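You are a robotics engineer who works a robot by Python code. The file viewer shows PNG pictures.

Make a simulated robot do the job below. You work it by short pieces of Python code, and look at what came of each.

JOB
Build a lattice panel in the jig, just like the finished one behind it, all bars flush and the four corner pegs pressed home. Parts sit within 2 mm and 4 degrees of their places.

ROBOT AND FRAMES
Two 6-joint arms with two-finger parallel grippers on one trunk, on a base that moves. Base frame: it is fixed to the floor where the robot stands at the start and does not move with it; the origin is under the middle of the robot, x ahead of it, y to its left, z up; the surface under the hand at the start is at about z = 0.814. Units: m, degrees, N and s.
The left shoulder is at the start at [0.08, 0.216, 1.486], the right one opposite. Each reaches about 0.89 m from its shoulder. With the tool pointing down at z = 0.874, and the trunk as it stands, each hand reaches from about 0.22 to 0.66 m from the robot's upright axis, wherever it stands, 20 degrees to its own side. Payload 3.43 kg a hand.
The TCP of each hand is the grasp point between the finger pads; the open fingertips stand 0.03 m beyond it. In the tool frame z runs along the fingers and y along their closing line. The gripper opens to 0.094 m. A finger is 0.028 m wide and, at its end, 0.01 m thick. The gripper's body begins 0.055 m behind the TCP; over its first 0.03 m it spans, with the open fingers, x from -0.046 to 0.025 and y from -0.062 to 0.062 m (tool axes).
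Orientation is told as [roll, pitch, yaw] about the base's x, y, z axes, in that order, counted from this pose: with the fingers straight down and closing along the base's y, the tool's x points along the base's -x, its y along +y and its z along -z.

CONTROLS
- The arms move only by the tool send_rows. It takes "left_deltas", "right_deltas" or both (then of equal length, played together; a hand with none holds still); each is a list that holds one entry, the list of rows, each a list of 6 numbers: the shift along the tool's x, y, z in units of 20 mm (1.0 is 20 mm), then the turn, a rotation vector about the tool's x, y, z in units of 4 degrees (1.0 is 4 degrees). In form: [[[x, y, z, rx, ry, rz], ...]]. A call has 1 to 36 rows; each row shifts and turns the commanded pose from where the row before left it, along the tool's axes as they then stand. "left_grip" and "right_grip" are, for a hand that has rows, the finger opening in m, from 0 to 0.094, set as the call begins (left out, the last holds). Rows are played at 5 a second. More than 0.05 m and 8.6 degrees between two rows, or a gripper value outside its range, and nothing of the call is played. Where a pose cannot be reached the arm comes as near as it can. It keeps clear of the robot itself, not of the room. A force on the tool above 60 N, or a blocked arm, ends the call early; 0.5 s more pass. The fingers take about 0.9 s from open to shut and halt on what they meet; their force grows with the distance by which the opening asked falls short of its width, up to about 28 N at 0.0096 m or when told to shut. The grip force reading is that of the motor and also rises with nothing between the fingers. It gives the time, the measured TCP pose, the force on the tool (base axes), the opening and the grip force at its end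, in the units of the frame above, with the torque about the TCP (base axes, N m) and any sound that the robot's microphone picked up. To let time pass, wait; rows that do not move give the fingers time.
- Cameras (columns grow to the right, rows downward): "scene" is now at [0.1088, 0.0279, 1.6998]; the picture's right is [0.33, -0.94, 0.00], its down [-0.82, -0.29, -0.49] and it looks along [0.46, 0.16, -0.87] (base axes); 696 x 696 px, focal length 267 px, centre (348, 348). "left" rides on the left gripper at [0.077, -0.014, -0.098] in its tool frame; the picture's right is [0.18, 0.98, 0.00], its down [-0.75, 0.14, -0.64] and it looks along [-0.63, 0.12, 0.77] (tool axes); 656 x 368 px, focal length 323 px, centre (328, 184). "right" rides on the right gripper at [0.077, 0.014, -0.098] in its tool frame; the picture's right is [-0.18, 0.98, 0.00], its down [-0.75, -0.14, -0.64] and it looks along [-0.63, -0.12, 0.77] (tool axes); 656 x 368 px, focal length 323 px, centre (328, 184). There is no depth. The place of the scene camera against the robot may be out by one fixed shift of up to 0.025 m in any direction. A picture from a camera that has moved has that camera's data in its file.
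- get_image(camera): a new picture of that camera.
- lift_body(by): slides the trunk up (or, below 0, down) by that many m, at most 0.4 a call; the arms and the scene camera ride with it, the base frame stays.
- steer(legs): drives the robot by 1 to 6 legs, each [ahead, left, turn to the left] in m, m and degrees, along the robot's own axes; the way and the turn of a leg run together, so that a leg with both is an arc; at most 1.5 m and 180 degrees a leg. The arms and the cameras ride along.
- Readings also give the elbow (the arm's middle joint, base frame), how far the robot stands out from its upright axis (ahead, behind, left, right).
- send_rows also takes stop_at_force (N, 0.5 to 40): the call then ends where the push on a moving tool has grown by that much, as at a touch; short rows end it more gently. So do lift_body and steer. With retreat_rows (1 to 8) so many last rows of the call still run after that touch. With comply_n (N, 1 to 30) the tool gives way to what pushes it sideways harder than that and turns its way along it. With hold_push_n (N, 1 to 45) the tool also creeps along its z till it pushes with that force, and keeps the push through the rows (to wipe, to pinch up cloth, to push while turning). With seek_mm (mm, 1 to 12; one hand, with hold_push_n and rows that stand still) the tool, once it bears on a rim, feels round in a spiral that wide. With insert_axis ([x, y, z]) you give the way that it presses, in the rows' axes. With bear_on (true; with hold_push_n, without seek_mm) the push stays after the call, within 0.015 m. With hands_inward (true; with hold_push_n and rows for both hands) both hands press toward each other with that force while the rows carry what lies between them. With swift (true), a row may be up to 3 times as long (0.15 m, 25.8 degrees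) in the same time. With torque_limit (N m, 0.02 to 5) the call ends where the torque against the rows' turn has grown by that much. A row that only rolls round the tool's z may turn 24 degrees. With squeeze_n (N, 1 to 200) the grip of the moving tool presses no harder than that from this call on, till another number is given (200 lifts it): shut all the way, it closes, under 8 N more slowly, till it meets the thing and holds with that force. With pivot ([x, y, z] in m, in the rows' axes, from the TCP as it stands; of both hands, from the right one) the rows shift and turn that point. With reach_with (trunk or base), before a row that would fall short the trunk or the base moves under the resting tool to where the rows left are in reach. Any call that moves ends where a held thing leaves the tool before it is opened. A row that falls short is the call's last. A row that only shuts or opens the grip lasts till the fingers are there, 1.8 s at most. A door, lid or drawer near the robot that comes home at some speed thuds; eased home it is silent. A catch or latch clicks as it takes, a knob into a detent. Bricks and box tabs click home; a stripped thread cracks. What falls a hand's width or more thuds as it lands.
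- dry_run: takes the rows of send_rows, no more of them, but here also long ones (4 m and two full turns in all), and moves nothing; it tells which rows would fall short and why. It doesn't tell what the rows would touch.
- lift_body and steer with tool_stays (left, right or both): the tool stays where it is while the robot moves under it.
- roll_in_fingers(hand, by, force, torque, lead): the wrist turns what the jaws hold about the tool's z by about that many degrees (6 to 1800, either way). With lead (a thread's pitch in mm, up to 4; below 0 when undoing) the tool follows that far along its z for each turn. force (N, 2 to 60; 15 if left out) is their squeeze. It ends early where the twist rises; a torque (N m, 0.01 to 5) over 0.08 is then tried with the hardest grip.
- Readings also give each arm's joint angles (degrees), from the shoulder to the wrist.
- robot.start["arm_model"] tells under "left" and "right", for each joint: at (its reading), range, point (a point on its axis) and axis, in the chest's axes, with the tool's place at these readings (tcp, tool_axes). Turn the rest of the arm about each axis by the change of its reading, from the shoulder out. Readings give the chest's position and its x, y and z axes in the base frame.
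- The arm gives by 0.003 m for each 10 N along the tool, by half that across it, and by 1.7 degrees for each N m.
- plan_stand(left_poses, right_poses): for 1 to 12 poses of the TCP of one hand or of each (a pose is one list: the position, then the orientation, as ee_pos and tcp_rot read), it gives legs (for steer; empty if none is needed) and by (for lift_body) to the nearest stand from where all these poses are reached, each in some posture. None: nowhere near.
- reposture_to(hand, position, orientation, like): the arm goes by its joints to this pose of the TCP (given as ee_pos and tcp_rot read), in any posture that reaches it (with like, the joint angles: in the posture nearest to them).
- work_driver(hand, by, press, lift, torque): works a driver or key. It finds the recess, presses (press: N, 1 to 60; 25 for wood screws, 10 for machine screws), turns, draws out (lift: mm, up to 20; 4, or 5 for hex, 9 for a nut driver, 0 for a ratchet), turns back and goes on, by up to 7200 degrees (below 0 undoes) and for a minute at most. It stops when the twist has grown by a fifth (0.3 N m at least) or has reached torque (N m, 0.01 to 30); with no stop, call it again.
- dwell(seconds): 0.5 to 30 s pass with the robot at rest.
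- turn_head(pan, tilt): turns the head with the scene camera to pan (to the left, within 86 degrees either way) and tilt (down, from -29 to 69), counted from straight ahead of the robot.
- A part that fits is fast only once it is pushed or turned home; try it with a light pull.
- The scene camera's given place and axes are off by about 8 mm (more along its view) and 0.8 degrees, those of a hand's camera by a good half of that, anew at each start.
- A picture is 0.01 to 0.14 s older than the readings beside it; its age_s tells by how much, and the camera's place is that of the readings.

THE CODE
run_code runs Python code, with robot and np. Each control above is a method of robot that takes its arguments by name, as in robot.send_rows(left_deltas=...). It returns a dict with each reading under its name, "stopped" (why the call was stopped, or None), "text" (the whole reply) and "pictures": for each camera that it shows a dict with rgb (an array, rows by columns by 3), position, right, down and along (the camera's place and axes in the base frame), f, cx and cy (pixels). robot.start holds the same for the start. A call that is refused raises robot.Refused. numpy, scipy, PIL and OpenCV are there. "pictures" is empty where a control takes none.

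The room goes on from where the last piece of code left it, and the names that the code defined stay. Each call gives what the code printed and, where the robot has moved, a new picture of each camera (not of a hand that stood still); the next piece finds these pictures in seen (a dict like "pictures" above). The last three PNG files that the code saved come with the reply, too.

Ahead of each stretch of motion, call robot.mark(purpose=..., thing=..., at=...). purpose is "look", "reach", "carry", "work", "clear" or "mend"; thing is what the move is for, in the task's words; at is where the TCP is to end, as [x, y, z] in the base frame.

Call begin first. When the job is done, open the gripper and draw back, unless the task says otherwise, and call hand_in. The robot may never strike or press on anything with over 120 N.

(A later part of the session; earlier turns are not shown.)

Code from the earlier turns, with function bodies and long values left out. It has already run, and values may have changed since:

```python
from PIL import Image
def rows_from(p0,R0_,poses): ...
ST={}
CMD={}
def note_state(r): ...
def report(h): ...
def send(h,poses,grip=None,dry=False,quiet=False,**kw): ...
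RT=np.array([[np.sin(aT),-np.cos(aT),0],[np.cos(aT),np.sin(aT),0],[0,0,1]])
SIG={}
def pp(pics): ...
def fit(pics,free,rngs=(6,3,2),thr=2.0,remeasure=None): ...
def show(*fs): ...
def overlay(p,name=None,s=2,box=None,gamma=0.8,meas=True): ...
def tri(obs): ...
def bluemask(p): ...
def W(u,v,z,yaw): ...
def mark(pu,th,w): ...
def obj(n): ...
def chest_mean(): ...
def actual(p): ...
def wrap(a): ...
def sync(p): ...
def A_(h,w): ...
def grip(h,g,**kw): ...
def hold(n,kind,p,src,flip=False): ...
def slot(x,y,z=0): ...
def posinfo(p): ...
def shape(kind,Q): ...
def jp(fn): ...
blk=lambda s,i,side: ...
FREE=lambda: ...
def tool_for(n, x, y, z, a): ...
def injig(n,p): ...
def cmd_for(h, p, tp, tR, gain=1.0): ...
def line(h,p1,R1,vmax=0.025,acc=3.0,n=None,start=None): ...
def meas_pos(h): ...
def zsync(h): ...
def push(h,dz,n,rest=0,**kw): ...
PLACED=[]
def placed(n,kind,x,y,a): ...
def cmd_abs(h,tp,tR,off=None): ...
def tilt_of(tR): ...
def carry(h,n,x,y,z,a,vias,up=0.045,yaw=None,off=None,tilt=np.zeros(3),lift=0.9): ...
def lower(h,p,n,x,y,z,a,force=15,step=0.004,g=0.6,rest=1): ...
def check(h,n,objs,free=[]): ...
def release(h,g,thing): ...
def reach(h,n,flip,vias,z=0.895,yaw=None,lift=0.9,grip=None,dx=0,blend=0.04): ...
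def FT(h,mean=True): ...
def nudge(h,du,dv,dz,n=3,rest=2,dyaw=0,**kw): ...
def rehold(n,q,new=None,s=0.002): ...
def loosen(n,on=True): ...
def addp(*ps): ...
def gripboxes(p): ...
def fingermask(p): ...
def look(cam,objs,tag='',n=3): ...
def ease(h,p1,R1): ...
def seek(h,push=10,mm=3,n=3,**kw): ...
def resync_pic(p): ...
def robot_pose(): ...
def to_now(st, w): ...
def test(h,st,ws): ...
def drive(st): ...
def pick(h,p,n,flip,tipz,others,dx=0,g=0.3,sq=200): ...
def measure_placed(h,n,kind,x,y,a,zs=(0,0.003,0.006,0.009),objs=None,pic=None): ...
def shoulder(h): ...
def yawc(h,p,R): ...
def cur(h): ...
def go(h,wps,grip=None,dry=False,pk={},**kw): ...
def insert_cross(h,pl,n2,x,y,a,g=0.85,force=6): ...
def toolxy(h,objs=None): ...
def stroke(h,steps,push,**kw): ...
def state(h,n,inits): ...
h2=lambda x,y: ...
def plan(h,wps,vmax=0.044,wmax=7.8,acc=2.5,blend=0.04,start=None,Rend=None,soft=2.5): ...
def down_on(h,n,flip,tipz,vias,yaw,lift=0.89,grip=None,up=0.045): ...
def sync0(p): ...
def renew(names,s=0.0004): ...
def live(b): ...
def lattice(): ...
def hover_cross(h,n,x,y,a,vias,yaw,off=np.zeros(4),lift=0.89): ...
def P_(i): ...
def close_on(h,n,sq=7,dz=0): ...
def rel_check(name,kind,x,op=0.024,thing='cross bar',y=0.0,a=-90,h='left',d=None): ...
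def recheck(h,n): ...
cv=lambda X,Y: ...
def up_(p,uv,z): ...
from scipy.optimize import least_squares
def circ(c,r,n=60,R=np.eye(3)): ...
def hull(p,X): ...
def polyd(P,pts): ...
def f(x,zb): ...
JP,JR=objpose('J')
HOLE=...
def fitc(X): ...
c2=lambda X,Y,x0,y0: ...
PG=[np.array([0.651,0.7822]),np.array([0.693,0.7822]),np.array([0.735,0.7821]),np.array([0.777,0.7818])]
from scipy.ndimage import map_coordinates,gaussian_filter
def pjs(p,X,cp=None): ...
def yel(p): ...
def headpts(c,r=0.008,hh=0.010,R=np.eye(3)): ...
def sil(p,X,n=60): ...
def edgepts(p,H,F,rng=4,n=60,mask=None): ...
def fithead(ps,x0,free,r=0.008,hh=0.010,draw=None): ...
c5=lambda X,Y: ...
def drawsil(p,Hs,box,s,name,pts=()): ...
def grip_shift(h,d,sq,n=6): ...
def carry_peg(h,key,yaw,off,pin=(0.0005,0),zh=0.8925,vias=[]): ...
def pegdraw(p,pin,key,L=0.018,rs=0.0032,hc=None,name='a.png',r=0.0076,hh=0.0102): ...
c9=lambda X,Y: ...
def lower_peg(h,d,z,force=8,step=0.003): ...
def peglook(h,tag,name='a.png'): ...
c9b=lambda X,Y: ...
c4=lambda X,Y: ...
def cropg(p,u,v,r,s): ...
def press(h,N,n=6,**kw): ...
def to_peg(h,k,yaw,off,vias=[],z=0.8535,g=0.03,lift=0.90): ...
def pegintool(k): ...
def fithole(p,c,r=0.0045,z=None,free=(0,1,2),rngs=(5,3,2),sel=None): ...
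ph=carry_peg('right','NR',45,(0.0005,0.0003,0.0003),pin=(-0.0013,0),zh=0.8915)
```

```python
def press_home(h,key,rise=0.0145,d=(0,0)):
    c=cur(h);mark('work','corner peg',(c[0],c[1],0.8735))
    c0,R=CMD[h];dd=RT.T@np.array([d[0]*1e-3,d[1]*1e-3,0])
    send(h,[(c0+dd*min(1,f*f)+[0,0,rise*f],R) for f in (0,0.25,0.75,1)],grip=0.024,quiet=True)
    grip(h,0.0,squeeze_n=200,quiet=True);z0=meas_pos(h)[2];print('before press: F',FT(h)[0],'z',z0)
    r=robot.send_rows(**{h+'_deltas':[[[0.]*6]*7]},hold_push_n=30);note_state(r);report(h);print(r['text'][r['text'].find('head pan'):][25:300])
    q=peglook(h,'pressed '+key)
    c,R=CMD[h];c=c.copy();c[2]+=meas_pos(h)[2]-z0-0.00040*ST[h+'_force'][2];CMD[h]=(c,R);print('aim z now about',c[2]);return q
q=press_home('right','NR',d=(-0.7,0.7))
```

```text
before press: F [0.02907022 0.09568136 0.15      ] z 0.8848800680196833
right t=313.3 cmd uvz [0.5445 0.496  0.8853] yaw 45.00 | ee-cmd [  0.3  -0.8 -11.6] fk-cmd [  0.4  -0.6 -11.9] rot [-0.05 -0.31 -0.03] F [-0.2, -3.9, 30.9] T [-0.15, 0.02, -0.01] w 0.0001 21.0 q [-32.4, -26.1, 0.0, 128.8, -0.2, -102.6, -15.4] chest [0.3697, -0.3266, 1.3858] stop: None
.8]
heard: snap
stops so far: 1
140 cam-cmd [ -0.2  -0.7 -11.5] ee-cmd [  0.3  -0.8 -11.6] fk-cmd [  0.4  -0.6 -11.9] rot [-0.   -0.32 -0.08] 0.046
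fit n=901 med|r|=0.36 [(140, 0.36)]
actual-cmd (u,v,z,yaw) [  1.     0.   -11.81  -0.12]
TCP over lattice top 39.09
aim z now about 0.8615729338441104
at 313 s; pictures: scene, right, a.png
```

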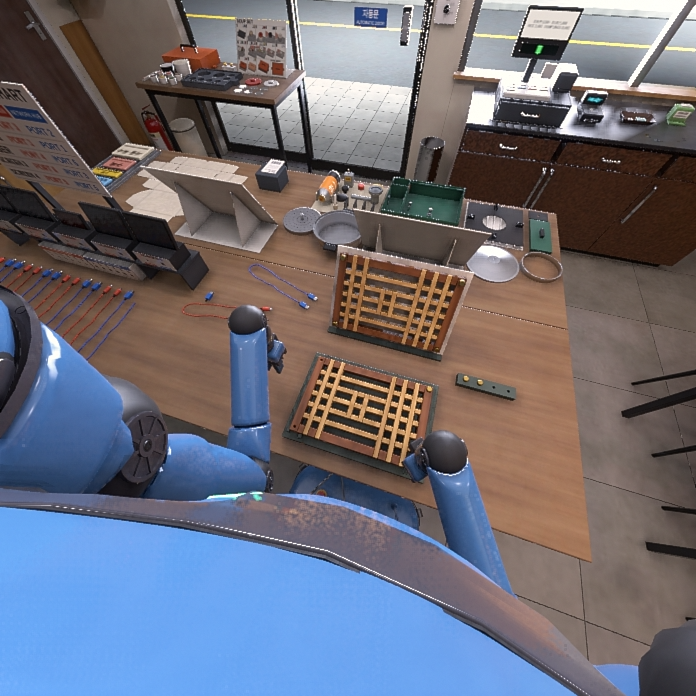

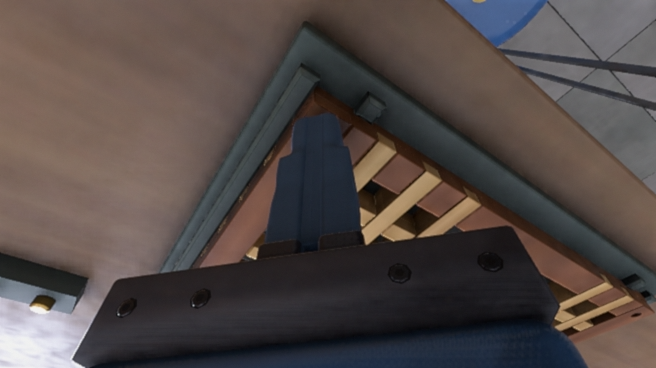

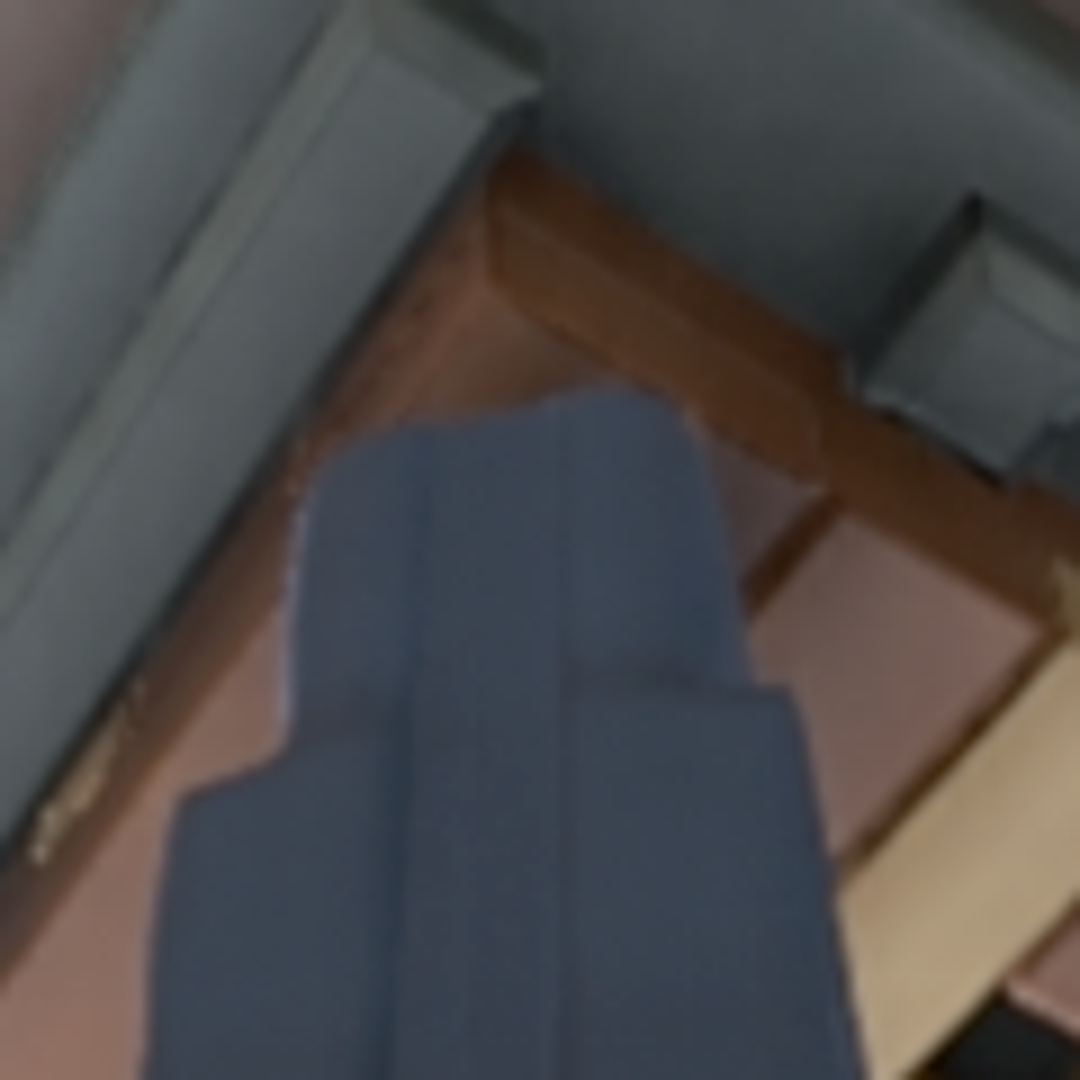

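```python
for st in [(0.31,0.22,5),(0.29,0.22,5),(0.30,0.20,10),(0.33,0.20,12),(0.27,0.22,-2.8)]:
    print(st)
    test('right',st,[(0.693,0.782,0.906,45),(0.693,0.782,0.853,45),(*HOLE['NL'][:2],0.906,60),(*HOLE['NL'][:2],0.861,60),(*HOLE['FL'][:2],0.906,45),(*HOLE['FL'][:2],0.861,45)])
```

```text
(0.31, 0.22, 5)
right [ 0.693  0.782  0.906 45.   ] r=0.495 az=-26 rel=66 every row is in reach
right [ 0.693  0.782  0.853 45.   ] r=0.495 az=-26 rel=66 every row is in reach
right [ 0.208  0.499  0.906 60.   ] r=0.359 az=55 rel=0 every row is in reach
right [ 0.208  0.499  0.861 60.   ] r=0.359 az=55 rel=0 every row is in reach
right [ 0.21   0.715  0.906 45.   ] r=0.502 az=33 rel=7 every row is in reach
right [ 0.21   0.715  0.861 45.   ] r=0.502 az=33 rel=7 every row is in reach
(0.29, 0.22, 5)
right [ 0.693  0.782  0.906 45.   ] r=0.503 az=-28 rel=68 every row is in reach
right [ 0.693  0.782  0.853 45.   ] r=0.503 az=-28 rel=68 every row is in reach
right [ 0.208  0.499  0.906 60.   ] r=0.342 az=53 rel=2 every row is in reach
right [ 0.208  0.499  0.861 60.   ] r=0.342 az=53 rel=2 every row is in reach
right [ 0.21   0.715  0.906 45.   ] r=0.490 az=31 rel=9 every row is in reach
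right [ 0.21   0.715  0.861 45.   ] r=0.490 az=31 rel=9 every row is in reach
(0.3, 0.2, 10)
right [ 0.693  0.782  0.906 45.   ] r=0.505 az=-33 rel=68 every row is in reach
right [ 0.693  0.782  0.853 45.   ] r=0.505 az=-33 rel=68 every row is in reach
right [ 0.208  0.499  0.906 60.   ] r=0.344 az=48 rel=2 every row is in reach
right [ 0.208  0.499  0.861 60.   ] r=0.344 az=48 rel=2 every row is in reach
right [ 0.21   0.715  0.906 45.   ] r=0.493 az=26 rel=9 every row is in reach
right [ 0.21   0.715  0.861 45.   ] r=0.493 az=26 rel=9 every row is in reach
(0.33, 0.2, 12)
right [ 0.693  0.782  0.906 45.   ] r=0.489 az=-32 rel=65 every row is in reach
right [ 0.693  0.782  0.853 45.   ] r=0.489 az=-32 rel=65 every row is in reach
right [ 0.208  0.499  0.906 60.   ] r=0.363 az=49 rel=-1 every row is in reach
right [ 0.208  0.499  0.861 60.   ] r=0.363 az=49 rel=-1 every row is in reach
right [ 0.21   0.715  0.906 45.   ] r=0.503 az=27 rel=6 every row is in reach
right [ 0.21   0.715  0.861 45.   ] r=0.503 az=27 rel=6 every row is in reach
(0.27, 0.22, -2.8)
right [ 0.693  0.782  0.906 45.   ] r=0.533 az=-20 rel=67 every row is in reach
right [ 0.693  0.782  0.853 45.   ] r=0.533 az=-20 rel=67 every row is in reach
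right [ 0.208  0.499  0.906 60.   ] r=0.351 az=56 rel=7 every row is in reach
right [ 0.208  0.499  0.861 60.   ] r=0.351 az=56 rel=7 every row is in reach
right [ 0.21   0.715  0.906 45.   ] r=0.510 az=36 rel=12 every row is in reach
right [ 0.21   0.715  0.861 45.   ] r=0.510 az=36 rel=12 every row is in reach
at 313 s; pictures: scene
```

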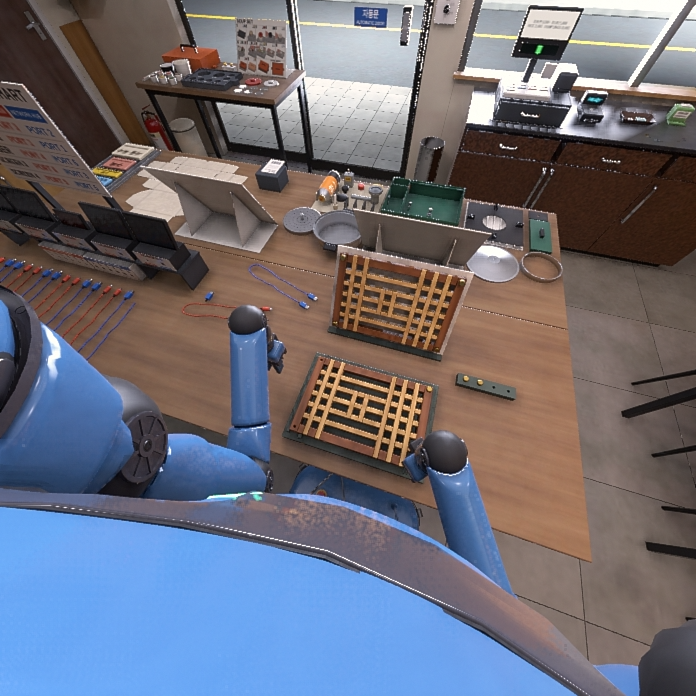

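```python
PG[1]=np.array([0.6931,0.7822]);PG[0]=np.array([0.6511,0.7826])
c=cur('right');w=(PG[1][0]-0.0008,PG[1][1],0.8552,45);mark('reach','corner peg',w)
c0,R=CMD['right'];ps=[(c0+[0,0,z],R) for z in (0.006,0.016)]
ws=[W(c[0],c[1],0.902,c[3]),W(w[0],w[1],0.897,45),W(*w)]
ps+=plan('right',ws,start=ps[-1],blend=[0.014,0.03],acc=1.5)
r=robot.dry_run(right_deltas=[rows_from(*CMD['right'],ps)]);print(r['text'][:200]);assert 'every row' in r['text']
send('right',ps,grip=0.03);print(FT('right'))
q1,d=pegintool(1)
Image.fromarray((255*(q1['rgb'][150:330,476:656]/255.)**0.7).astype(np.uint8)).resize((1080,1080),Image.BICUBIC).save('a.png')
```

```text
every row is in reach
right t=316.5 cmd uvz [0.6923 0.7822 0.8552] yaw 45.00 | ee-cmd [-0.4 -0.5  1.5] fk-cmd [-0.1 -1.1  0.7] rot [0.08 0.13 0.03] F [0.3, -1.2, 0.3] T [-0.02, -0.01, 0.0] w 0.0298 0.2 q [4.0, 16.1, 0.0, 82.9, 0.1, -99.1, -51.8] chest [0.3719, -0.3266, 1.3857] stop: None
(array([ 1.23538696, -0.06179856,  0.3       ]), array([ 0.00375409, -0.02204329,  0.        ]))
141 cam-cmd [-0.6 -0.3  1.8] ee-cmd [-0.4 -0.5  1.5] fk-cmd [-0.1 -1.1  0.7] rot [ 0.13  0.07 -0.04] 0.047
actual-cmd (u,v,z,yaw) [ 0.4  -0.77  1.1  -0.04]
head [692.79 782.14 820.8    7.4   10.8 ] n 60 med 0.18
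head base in tool [-0.39 -0.64 35.5 ] table [  0.09   0.71 -35.5 ]
at 317 s; pictures: scene, right, a.png
```

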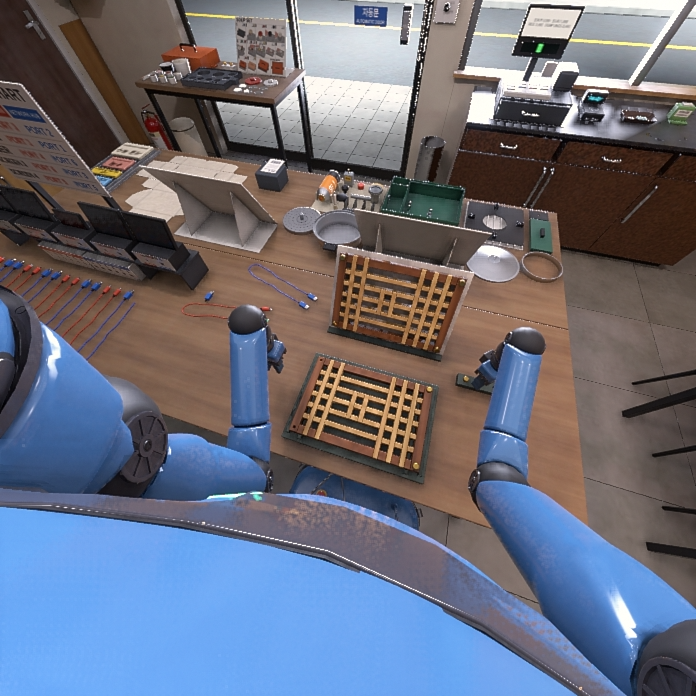

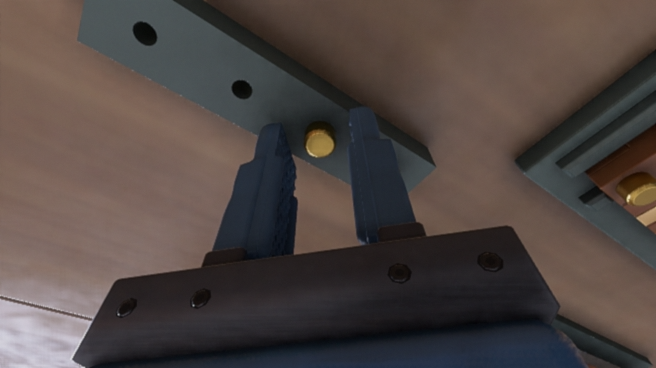

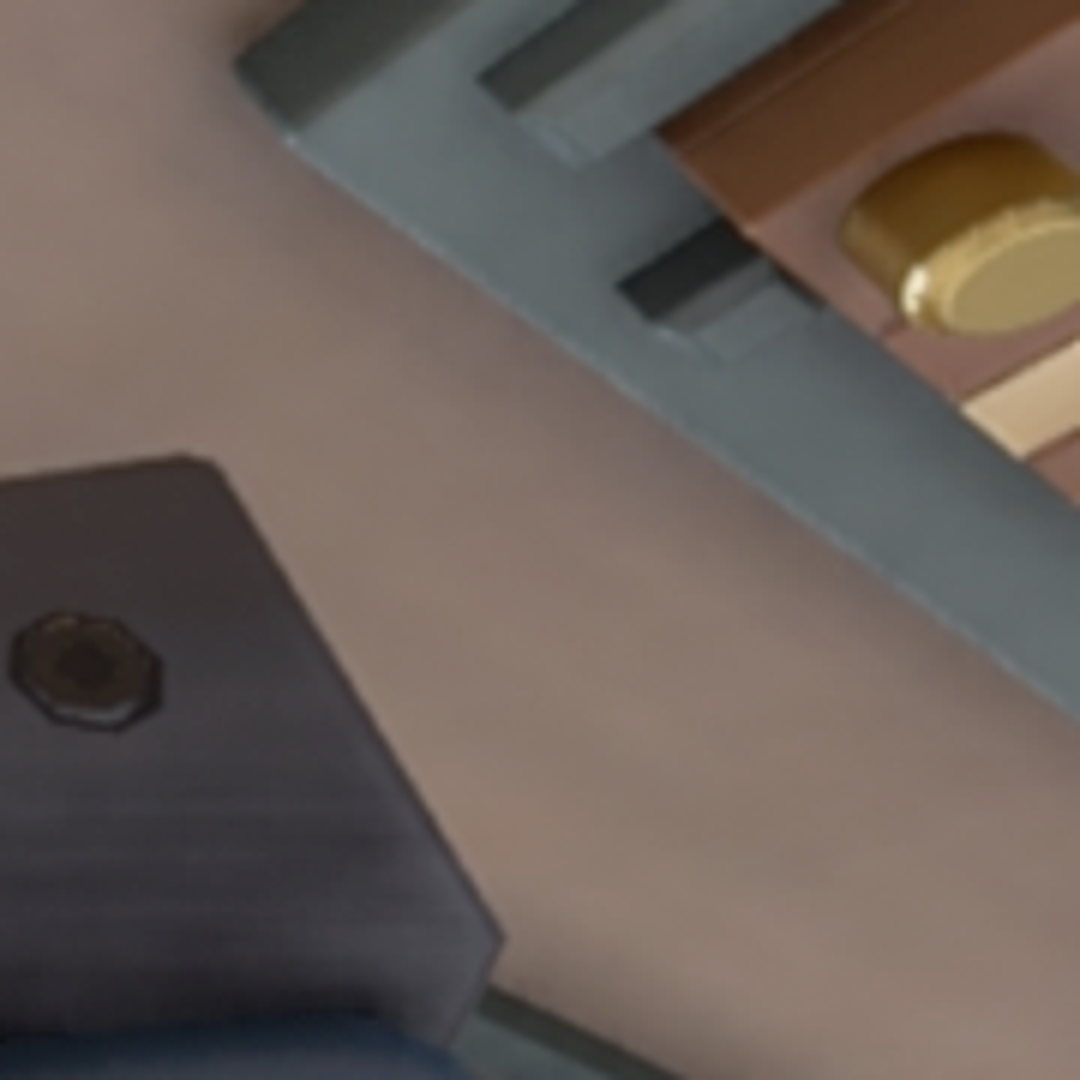

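```python
c6=lambda X,Y:((X+0.5)/6-0.5+476,(Y+0.5)/6-0.5+150)
k2=up_(q1,c6(749,231),0.8344);print(k2)
h2_=k2+JR@np.array([-0.011,-0.011,0])
drawsil(q1,[sil(q1,headpts(h2_,0.0075,0.0102)),sil(q1,headpts(h2_+[0,0,0.0025],0.0075,0.0102))],(590,155,656,221),14,'a.png')
r=grip_shift('right',(0.2,0.6,-3.2),10);print(FT('right'))
qg=look('right',['J']+PLACED,'grip peg1',n=5);posinfo(qg);print(actual(qg))
Image.fromarray(np.hstack([cropg(p,320,143,35,7) for p in (q1,qg,P_(137))])).save('b.png')
```

```text
[0.55682134 0.72210695 0.8344    ]
right t=318.2 cmd uvz [0.6925 0.7828 0.852 ] yaw 45.00 | ee-cmd [ 0.4 -1.3  2.7] fk-cmd [ 0.6 -0.8  2.3] rot [ 0.1   0.02 -0.07] F [0.7, 0.3, 0.6] T [-0.04, 0.0, 0.0] w 0.0155 8.3 q [4.0, 16.3, 0.0, 82.3, 0.1, -98.6, -51.7] chest [0.3715, -0.3266, 1.3857] stop: None
(array([ 0.00544823, -0.08526615,  0.26      ]), array([-0.01162809, -0.03827254,  0.        ]))
142 cam-cmd [-0.9  0.2  3.5] ee-cmd [ 0.4 -1.3  2.7] fk-cmd [ 0.6 -0.8  2.3] rot [ 0.21  0.01 -0.11] 0.024
[ 0.69307452  0.78259579  0.8546122  44.88809954]
at 318 s; pictures: scene, right, a.png, b.png
```

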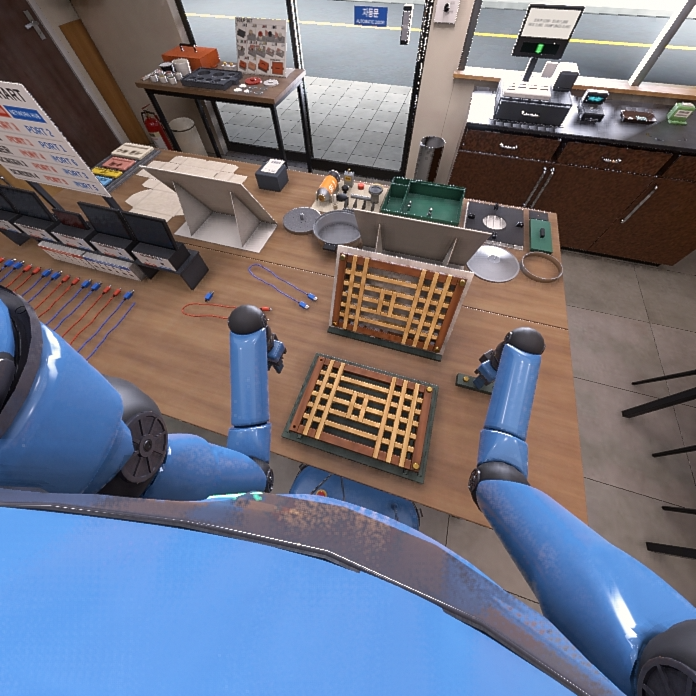

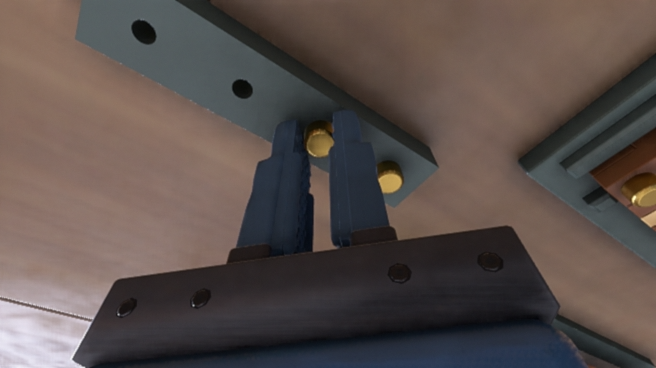

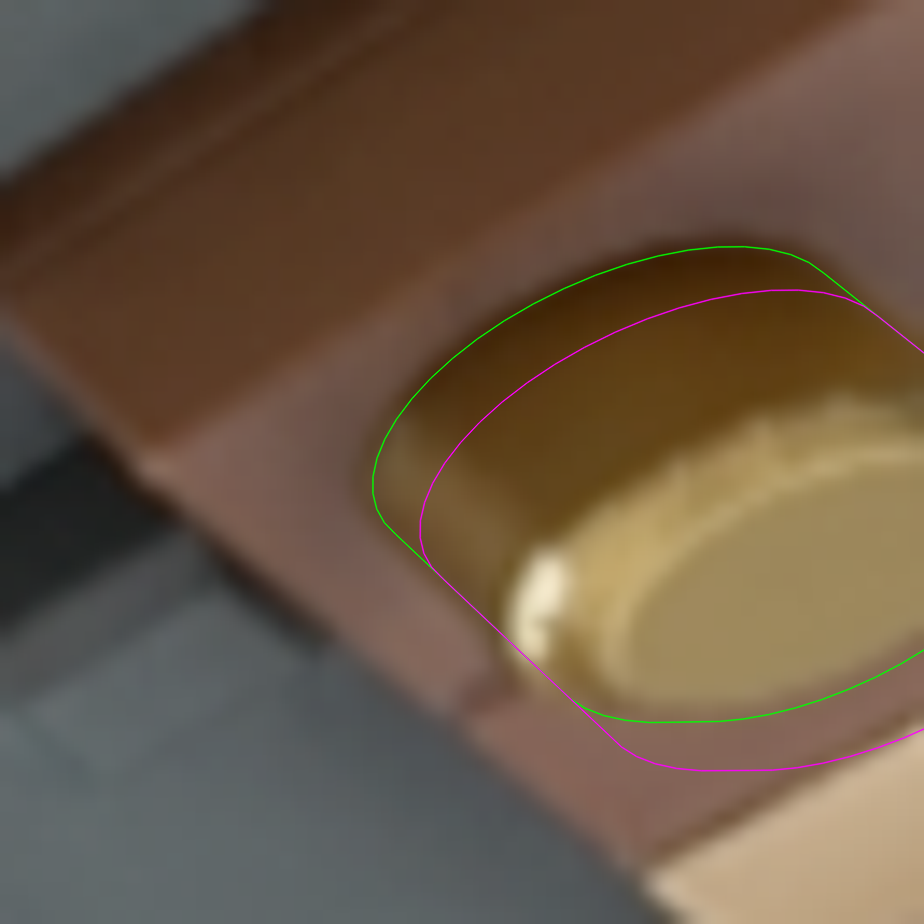

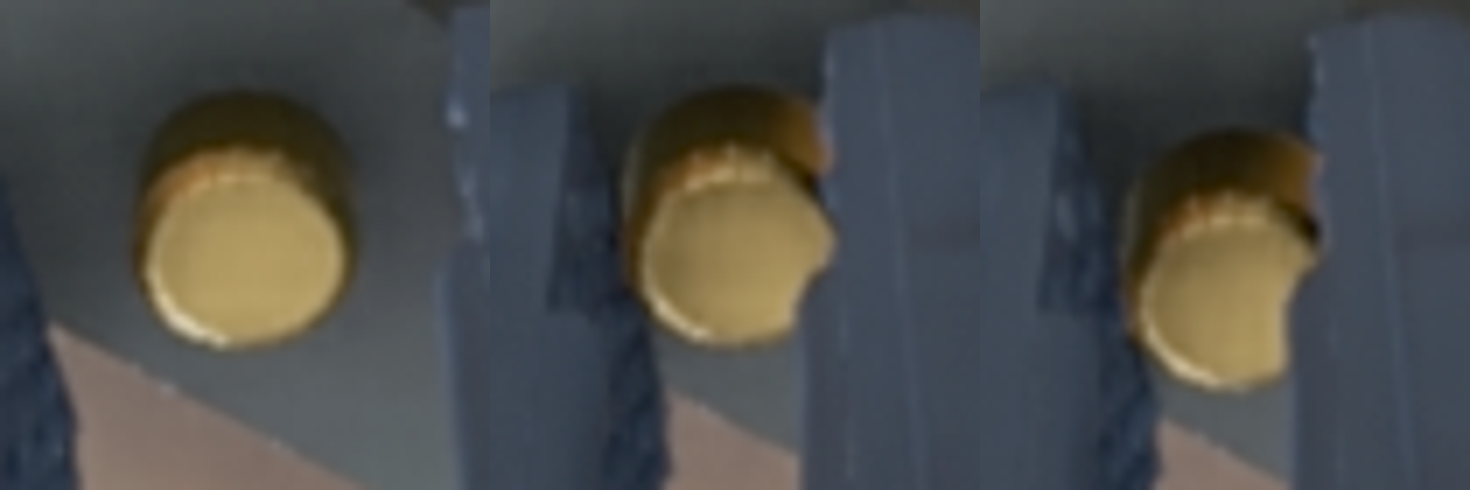

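```python
c=cur('right');mark('carry','corner peg',(*HOLE['NL'][:2],0.872))
go('right',[(c[0],c[1],0.910,45),(0.665,0.66,0.910,47)],pk=dict(blend=[0.024]))
print(ST['right_gripper_width'],ST['right_grip_force'])
drive((0.30,0.215,5))
print(cur('right'),cur('left'))
```

```text
right t=320.4 cmd uvz [0.665 0.66  0.91 ] yaw 47.00 | ee-cmd [ 2.9 -0.8  0.9] fk-cmd [ 1.9 -1.6  1.4] rot [-0.2   0.06 -0.16] F [-0.2, 0.2, -1.2] T [0.01, 0.02, 0.04] w 0.0154 7.8 q [1.8, -1.5, 0.0, 115.2, -0.2, -113.8, -51.5] chest [0.3716, -0.3266, 1.3857] stop: None
0.0154 7.8
leg [-0.04280331  0.12101596] 7.7776017093036005
None chest uv [0.30263772 0.21626214] 1.3859 hd 5.12484593396929 [0.0018, -0.0018, 1.0]
left t=322.1 cmd uvz [-0.0676  0.5429  0.906 ] yaw 7.89 | ee-cmd [-0.3  0.7 -0.7] fk-cmd [ 0.3 -0.7  0.7] rot [0. 0. 0.] F [0.3, -0.1, 0.1] T [0.0, -0.01, 0.01] w 0.0237 0.1 q [23.7, -6.3, 0.0, 119.2, 0.1, -112.7, -20.9] chest [0.2949, -0.2267, 1.3859] stop: None
right t=322.1 cmd uvz [0.4905 0.647  0.9105] yaw 54.74 | ee-cmd [ 0.3  0.3 -0.3] fk-cmd [-0.3 -0.3  0.3] rot [0. 0. 0.] F [-0.3, -0.4, -0.3] T [0.03, -0.01, 0.01] w 0.0154 7.9 q [1.8, -1.5, 0.0, 115.2, -0.2, -113.8, -51.5] chest [0.2949, -0.2267, 1.3859] stop: None
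[ 0.49050809  0.64702773  0.91045522 54.73776868] [-0.06760812  0.54286969  0.9060335   7.89132195]
at 322 s; pictures: scene, right, left
```

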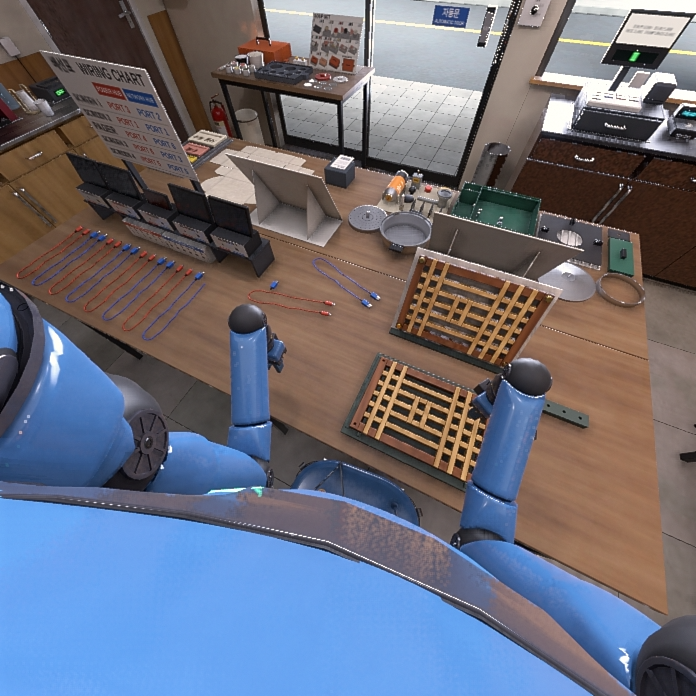

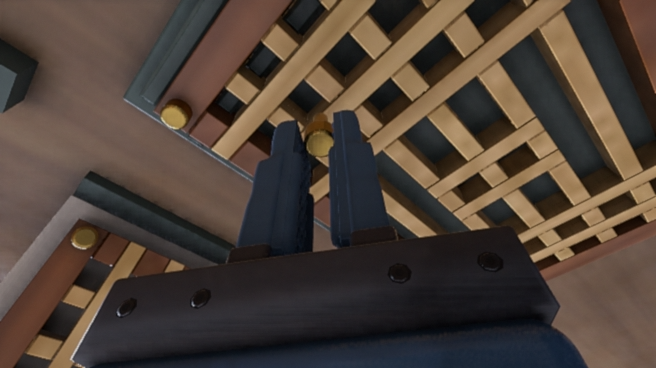

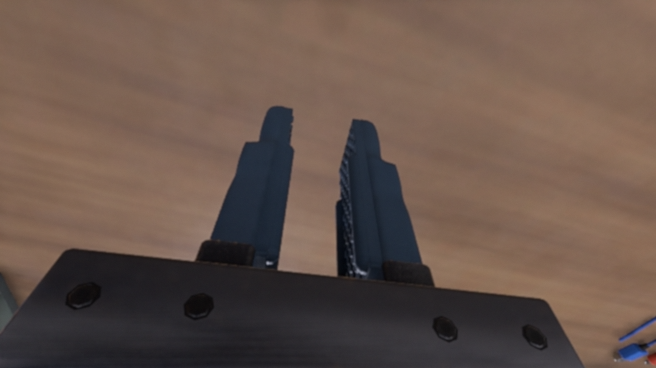

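```python
q=look('right',['J']+PLACED,'after drive',n=5);posinfo(q);fit([q],pp([q]),rngs=(6,4,2));show(*pp([q]));o=sync0(q);qAD=q
def carry_peg2(h,key,yaw,off,pin,zh,pre,blend):
    a=np.radians(yaw);tx=np.array([np.sin(a),-np.cos(a)]);ty=np.array([-np.cos(a),-np.sin(a)])
    t=HOLE[key][:2]-tx*pin[0]-ty*pin[1]-np.array(off[:2]);w=(t[0],t[1],zh-off[2],yaw);mark('carry','corner peg',(t[0],t[1],0.872))
    go(h,pre+[(t[0],t[1],0.907,yaw),w],pk=dict(blend=blend))
    q=look(h,['J']+PLACED,'peg over '+key,n=5);posinfo(q);fit([q],pp([q]),rngs=(4,3,2));show(*pp([q]));sync0(q);return q
assert np.abs(o[:3]).max()<0.004
ph=carry_peg2('right','NL',62,o[:3]*0.7,(0.0012,0),0.8915,[],[0.03])
Image.fromarray((255*(ph['rgb'][60:180,260:380]/255.)**0.7).astype(np.uint8)).resize((1080,1080),Image.BICUBIC).save('b.png')
d=pegdraw(ph,(0.0012,0.0,0.0333),'NL')
```

```text
143 cam-cmd [-0.1 -0.1  1. ] ee-cmd [ 0.3  0.3 -0.3] fk-cmd [-0.3 -0.3  0.3] rot [-0.02 -0.05 -0.07] 0.029
fit n=2250 med|r|=0.21 [(143, 0.21)]
p143.tx=-0.08(0.03) p143.rx=-0.00(0.02) p143.ty=0.35(0.04) p143.ry=0.10(0.02) p143.tz=-0.74(0.05) p143.rz=0.05(0.01)
actual-cmd (u,v,z,yaw) [-0.15  0.47 -0.57 -0.02]
right t=324.8 cmd uvz [0.2067 0.4994 0.8919] yaw 62.00 | ee-cmd [-0.5  1.5 -1.3] fk-cmd [-0.9  0.7 -0.3] rot [-0.02 -0.1  -0.01] F [0.3, -0.8, -1.0] T [0.01, -0.03, 0.04] w 0.0154 8.2 q [-53.5, 0.9, 0.0, 108.8, -0.1, -109.7, -3.4] chest [0.2933, -0.2246, 1.386] stop: None
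144 cam-cmd [-0.9  2.3 -0.7] ee-cmd [-0.5  1.5 -1.3] fk-cmd [-0.9  0.7 -0.3] rot [ 0.07 -0.12 -0.07] 0.032
fit n=1611 med|r|=0.42 [(144, 0.42)]
p144.tx=-0.10(0.04) p144.rx=-0.06(0.02) p144.ty=-0.57(0.04) p144.ry=0.04(0.02) p144.tz=-0.17(0.08) p144.rz=0.09(0.01)
actual-cmd (u,v,z,yaw) [-1.81 -0.77 -1.14  0.02]
hole - peg tip (u,v,z mm) [ 1.78  1.04 -5.05]
at 325 s; pictures: scene, right, b.png, a.png
```

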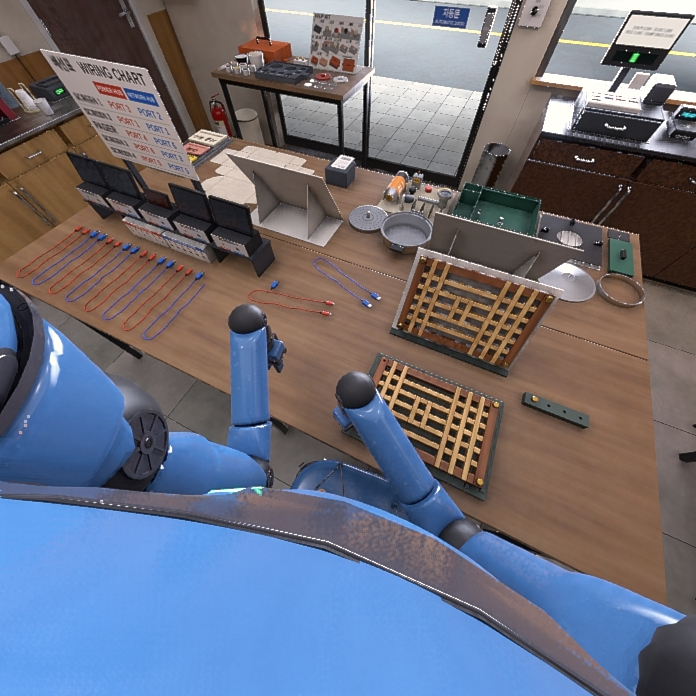

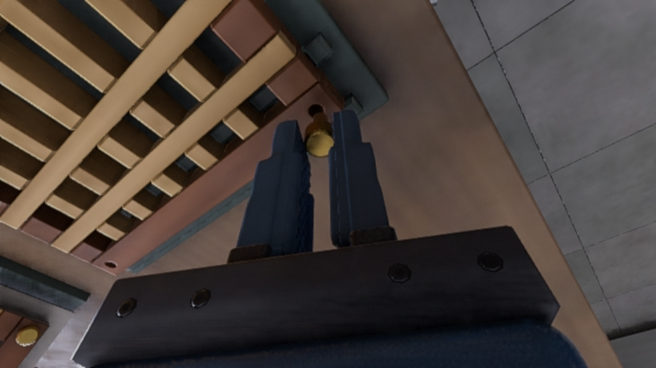

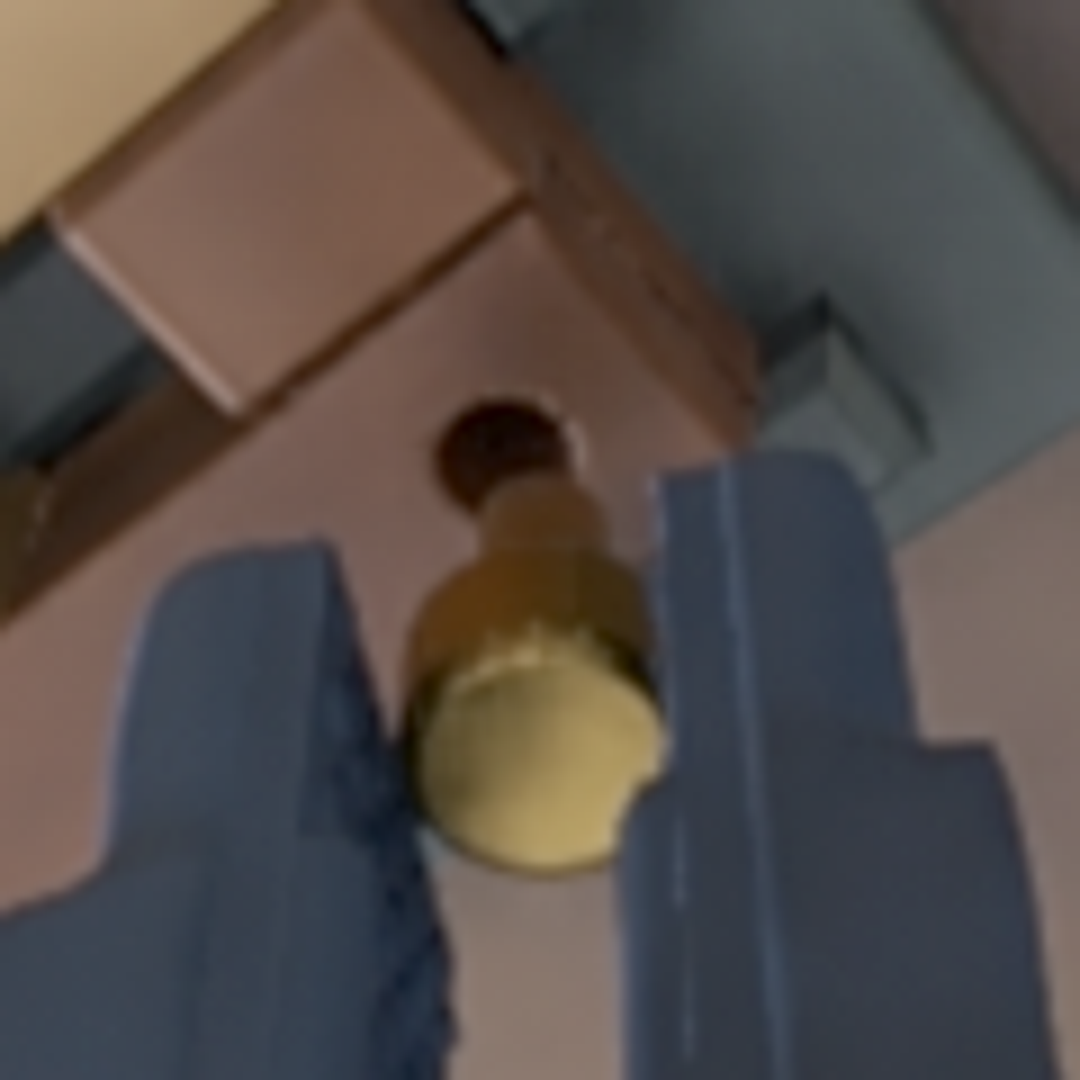

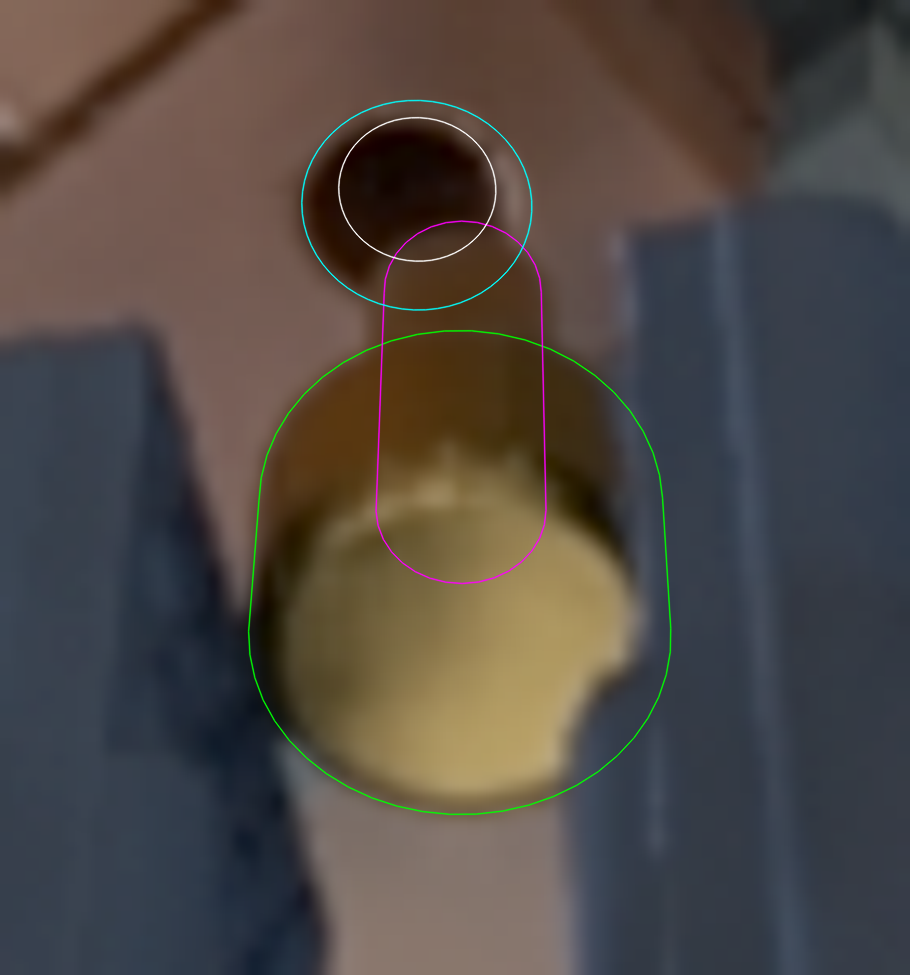

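```python
r=lower_peg('right',(1.55,0.95),0.8718)
q=peglook('right','peg in NL')
```

```text
right t=326.5 cmd uvz [0.2082 0.5003 0.8718] yaw 62.00 | ee-cmd [-2.   3.7  1.6] fk-cmd [-1.8  2.4  2.2] rot [ 0.07 -0.24 -0.03] F [0.4, -0.9, 6.9] T [-0.02, 0.01, 0.0] w 0.0154 8.2 q [-53.2, 0.3, 0.0, 106.3, -0.2, -106.5, -3.7] chest [0.2914, -0.2238, 1.3856] stop: None
F,T [0.98 0.12 6.9 ] [-0.02 -0.02  0.  ]
145 cam-cmd [-1.9  3.7  3.1] ee-cmd [-2.   3.7  1.6] fk-cmd [-1.8  2.4  2.2] rot [ 0.19 -0.18  0.02] 0.042
fit n=1250 med|r|=0.44 [(145, 0.44)]
actual-cmd (u,v,z,yaw) [-4.07 -0.52  1.79  0.09]
TCP over lattice top 39.19
at 327 s; pictures: scene, right, a.png
```

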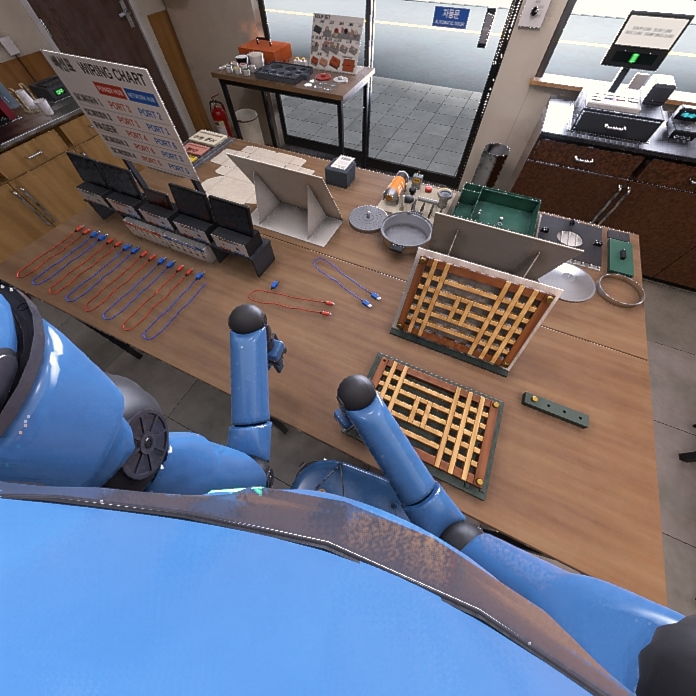

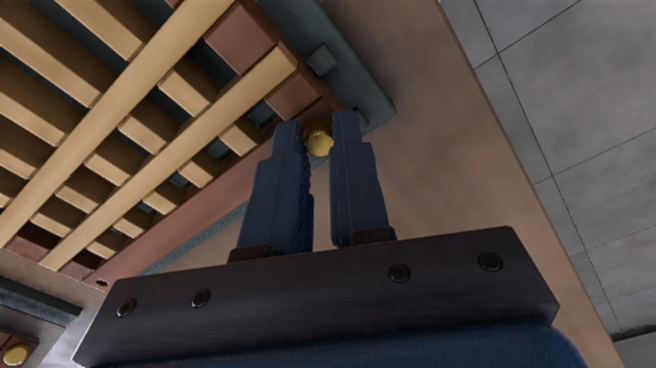

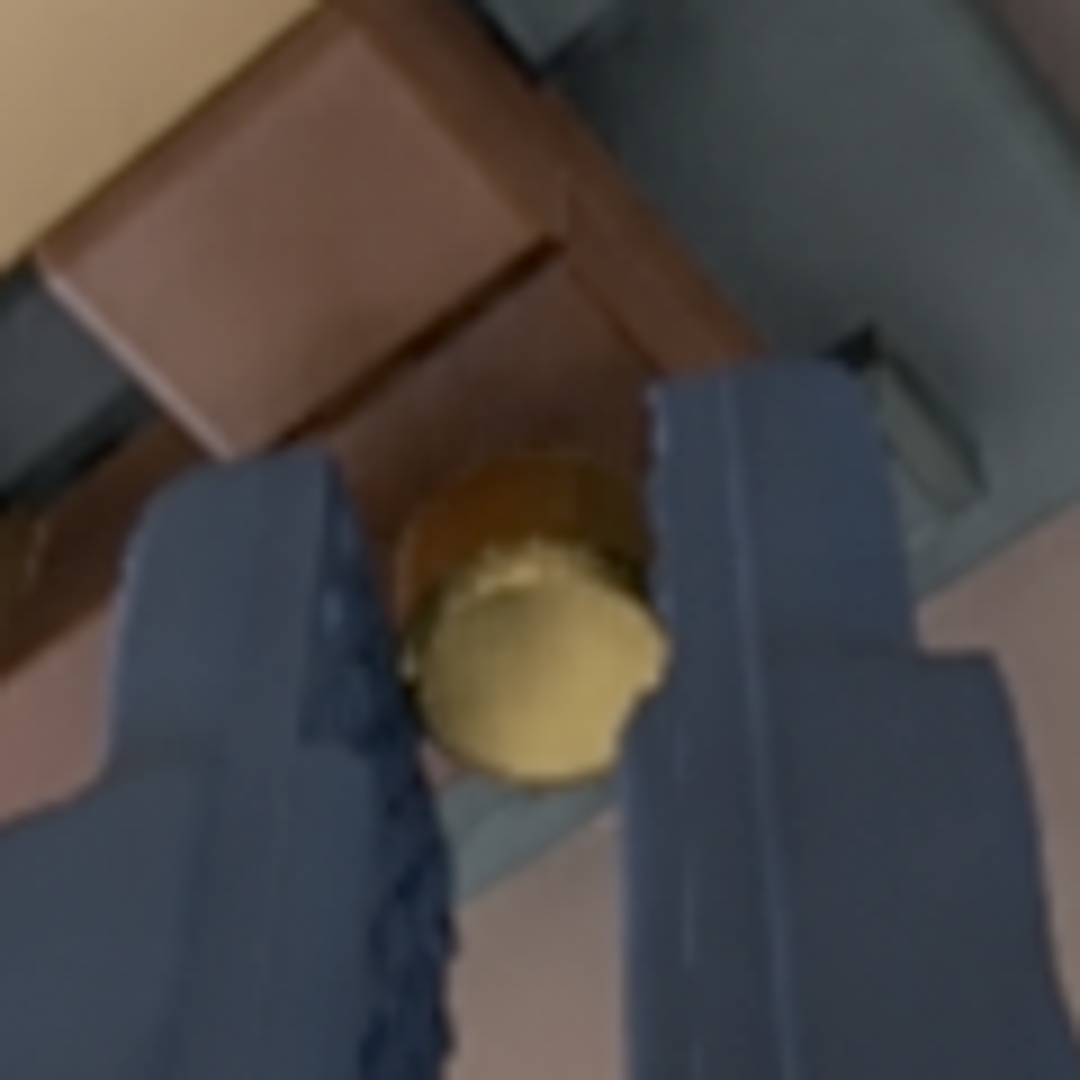

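```python
for p in (ph,q):
    i=p['id']
    for k in ('tx','ty','tz'): SIG['p%d.%s'%(i,k)]=0.003
    fit([p],pp([p]),rngs=(8,5,3,2));show(*pp([p]));print(actual(p))
pegdraw(q,(0.0012,0.0,0.0333),'NL')
overlay(q,'b.png',s=2)
```

```text
fit n=1607 med|r|=0.42 [(144, 0.42)]
p144.tx=-0.10(0.04) p144.rx=-0.06(0.02) p144.ty=-0.58(0.04) p144.ry=0.04(0.02) p144.tz=-0.16(0.08) p144.rz=0.09(0.01)
[ 0.20488641  0.49862021  0.89076781 62.02206186]
fit n=1690 med|r|=0.38 [(145, 0.38)]
p145.tx=1.69(0.03) p145.rx=-0.08(0.02) p145.ty=0.25(0.03) p145.ry=0.03(0.02) p145.tz=-0.09(0.07) p145.rz=0.06(0.01)
[ 0.20605031  0.49974664  0.87384314 62.08083065]
hole - peg tip (u,v,z mm) [ 0.68 -0.15 11.87]
at 327 s; pictures: a.png, b.png
```

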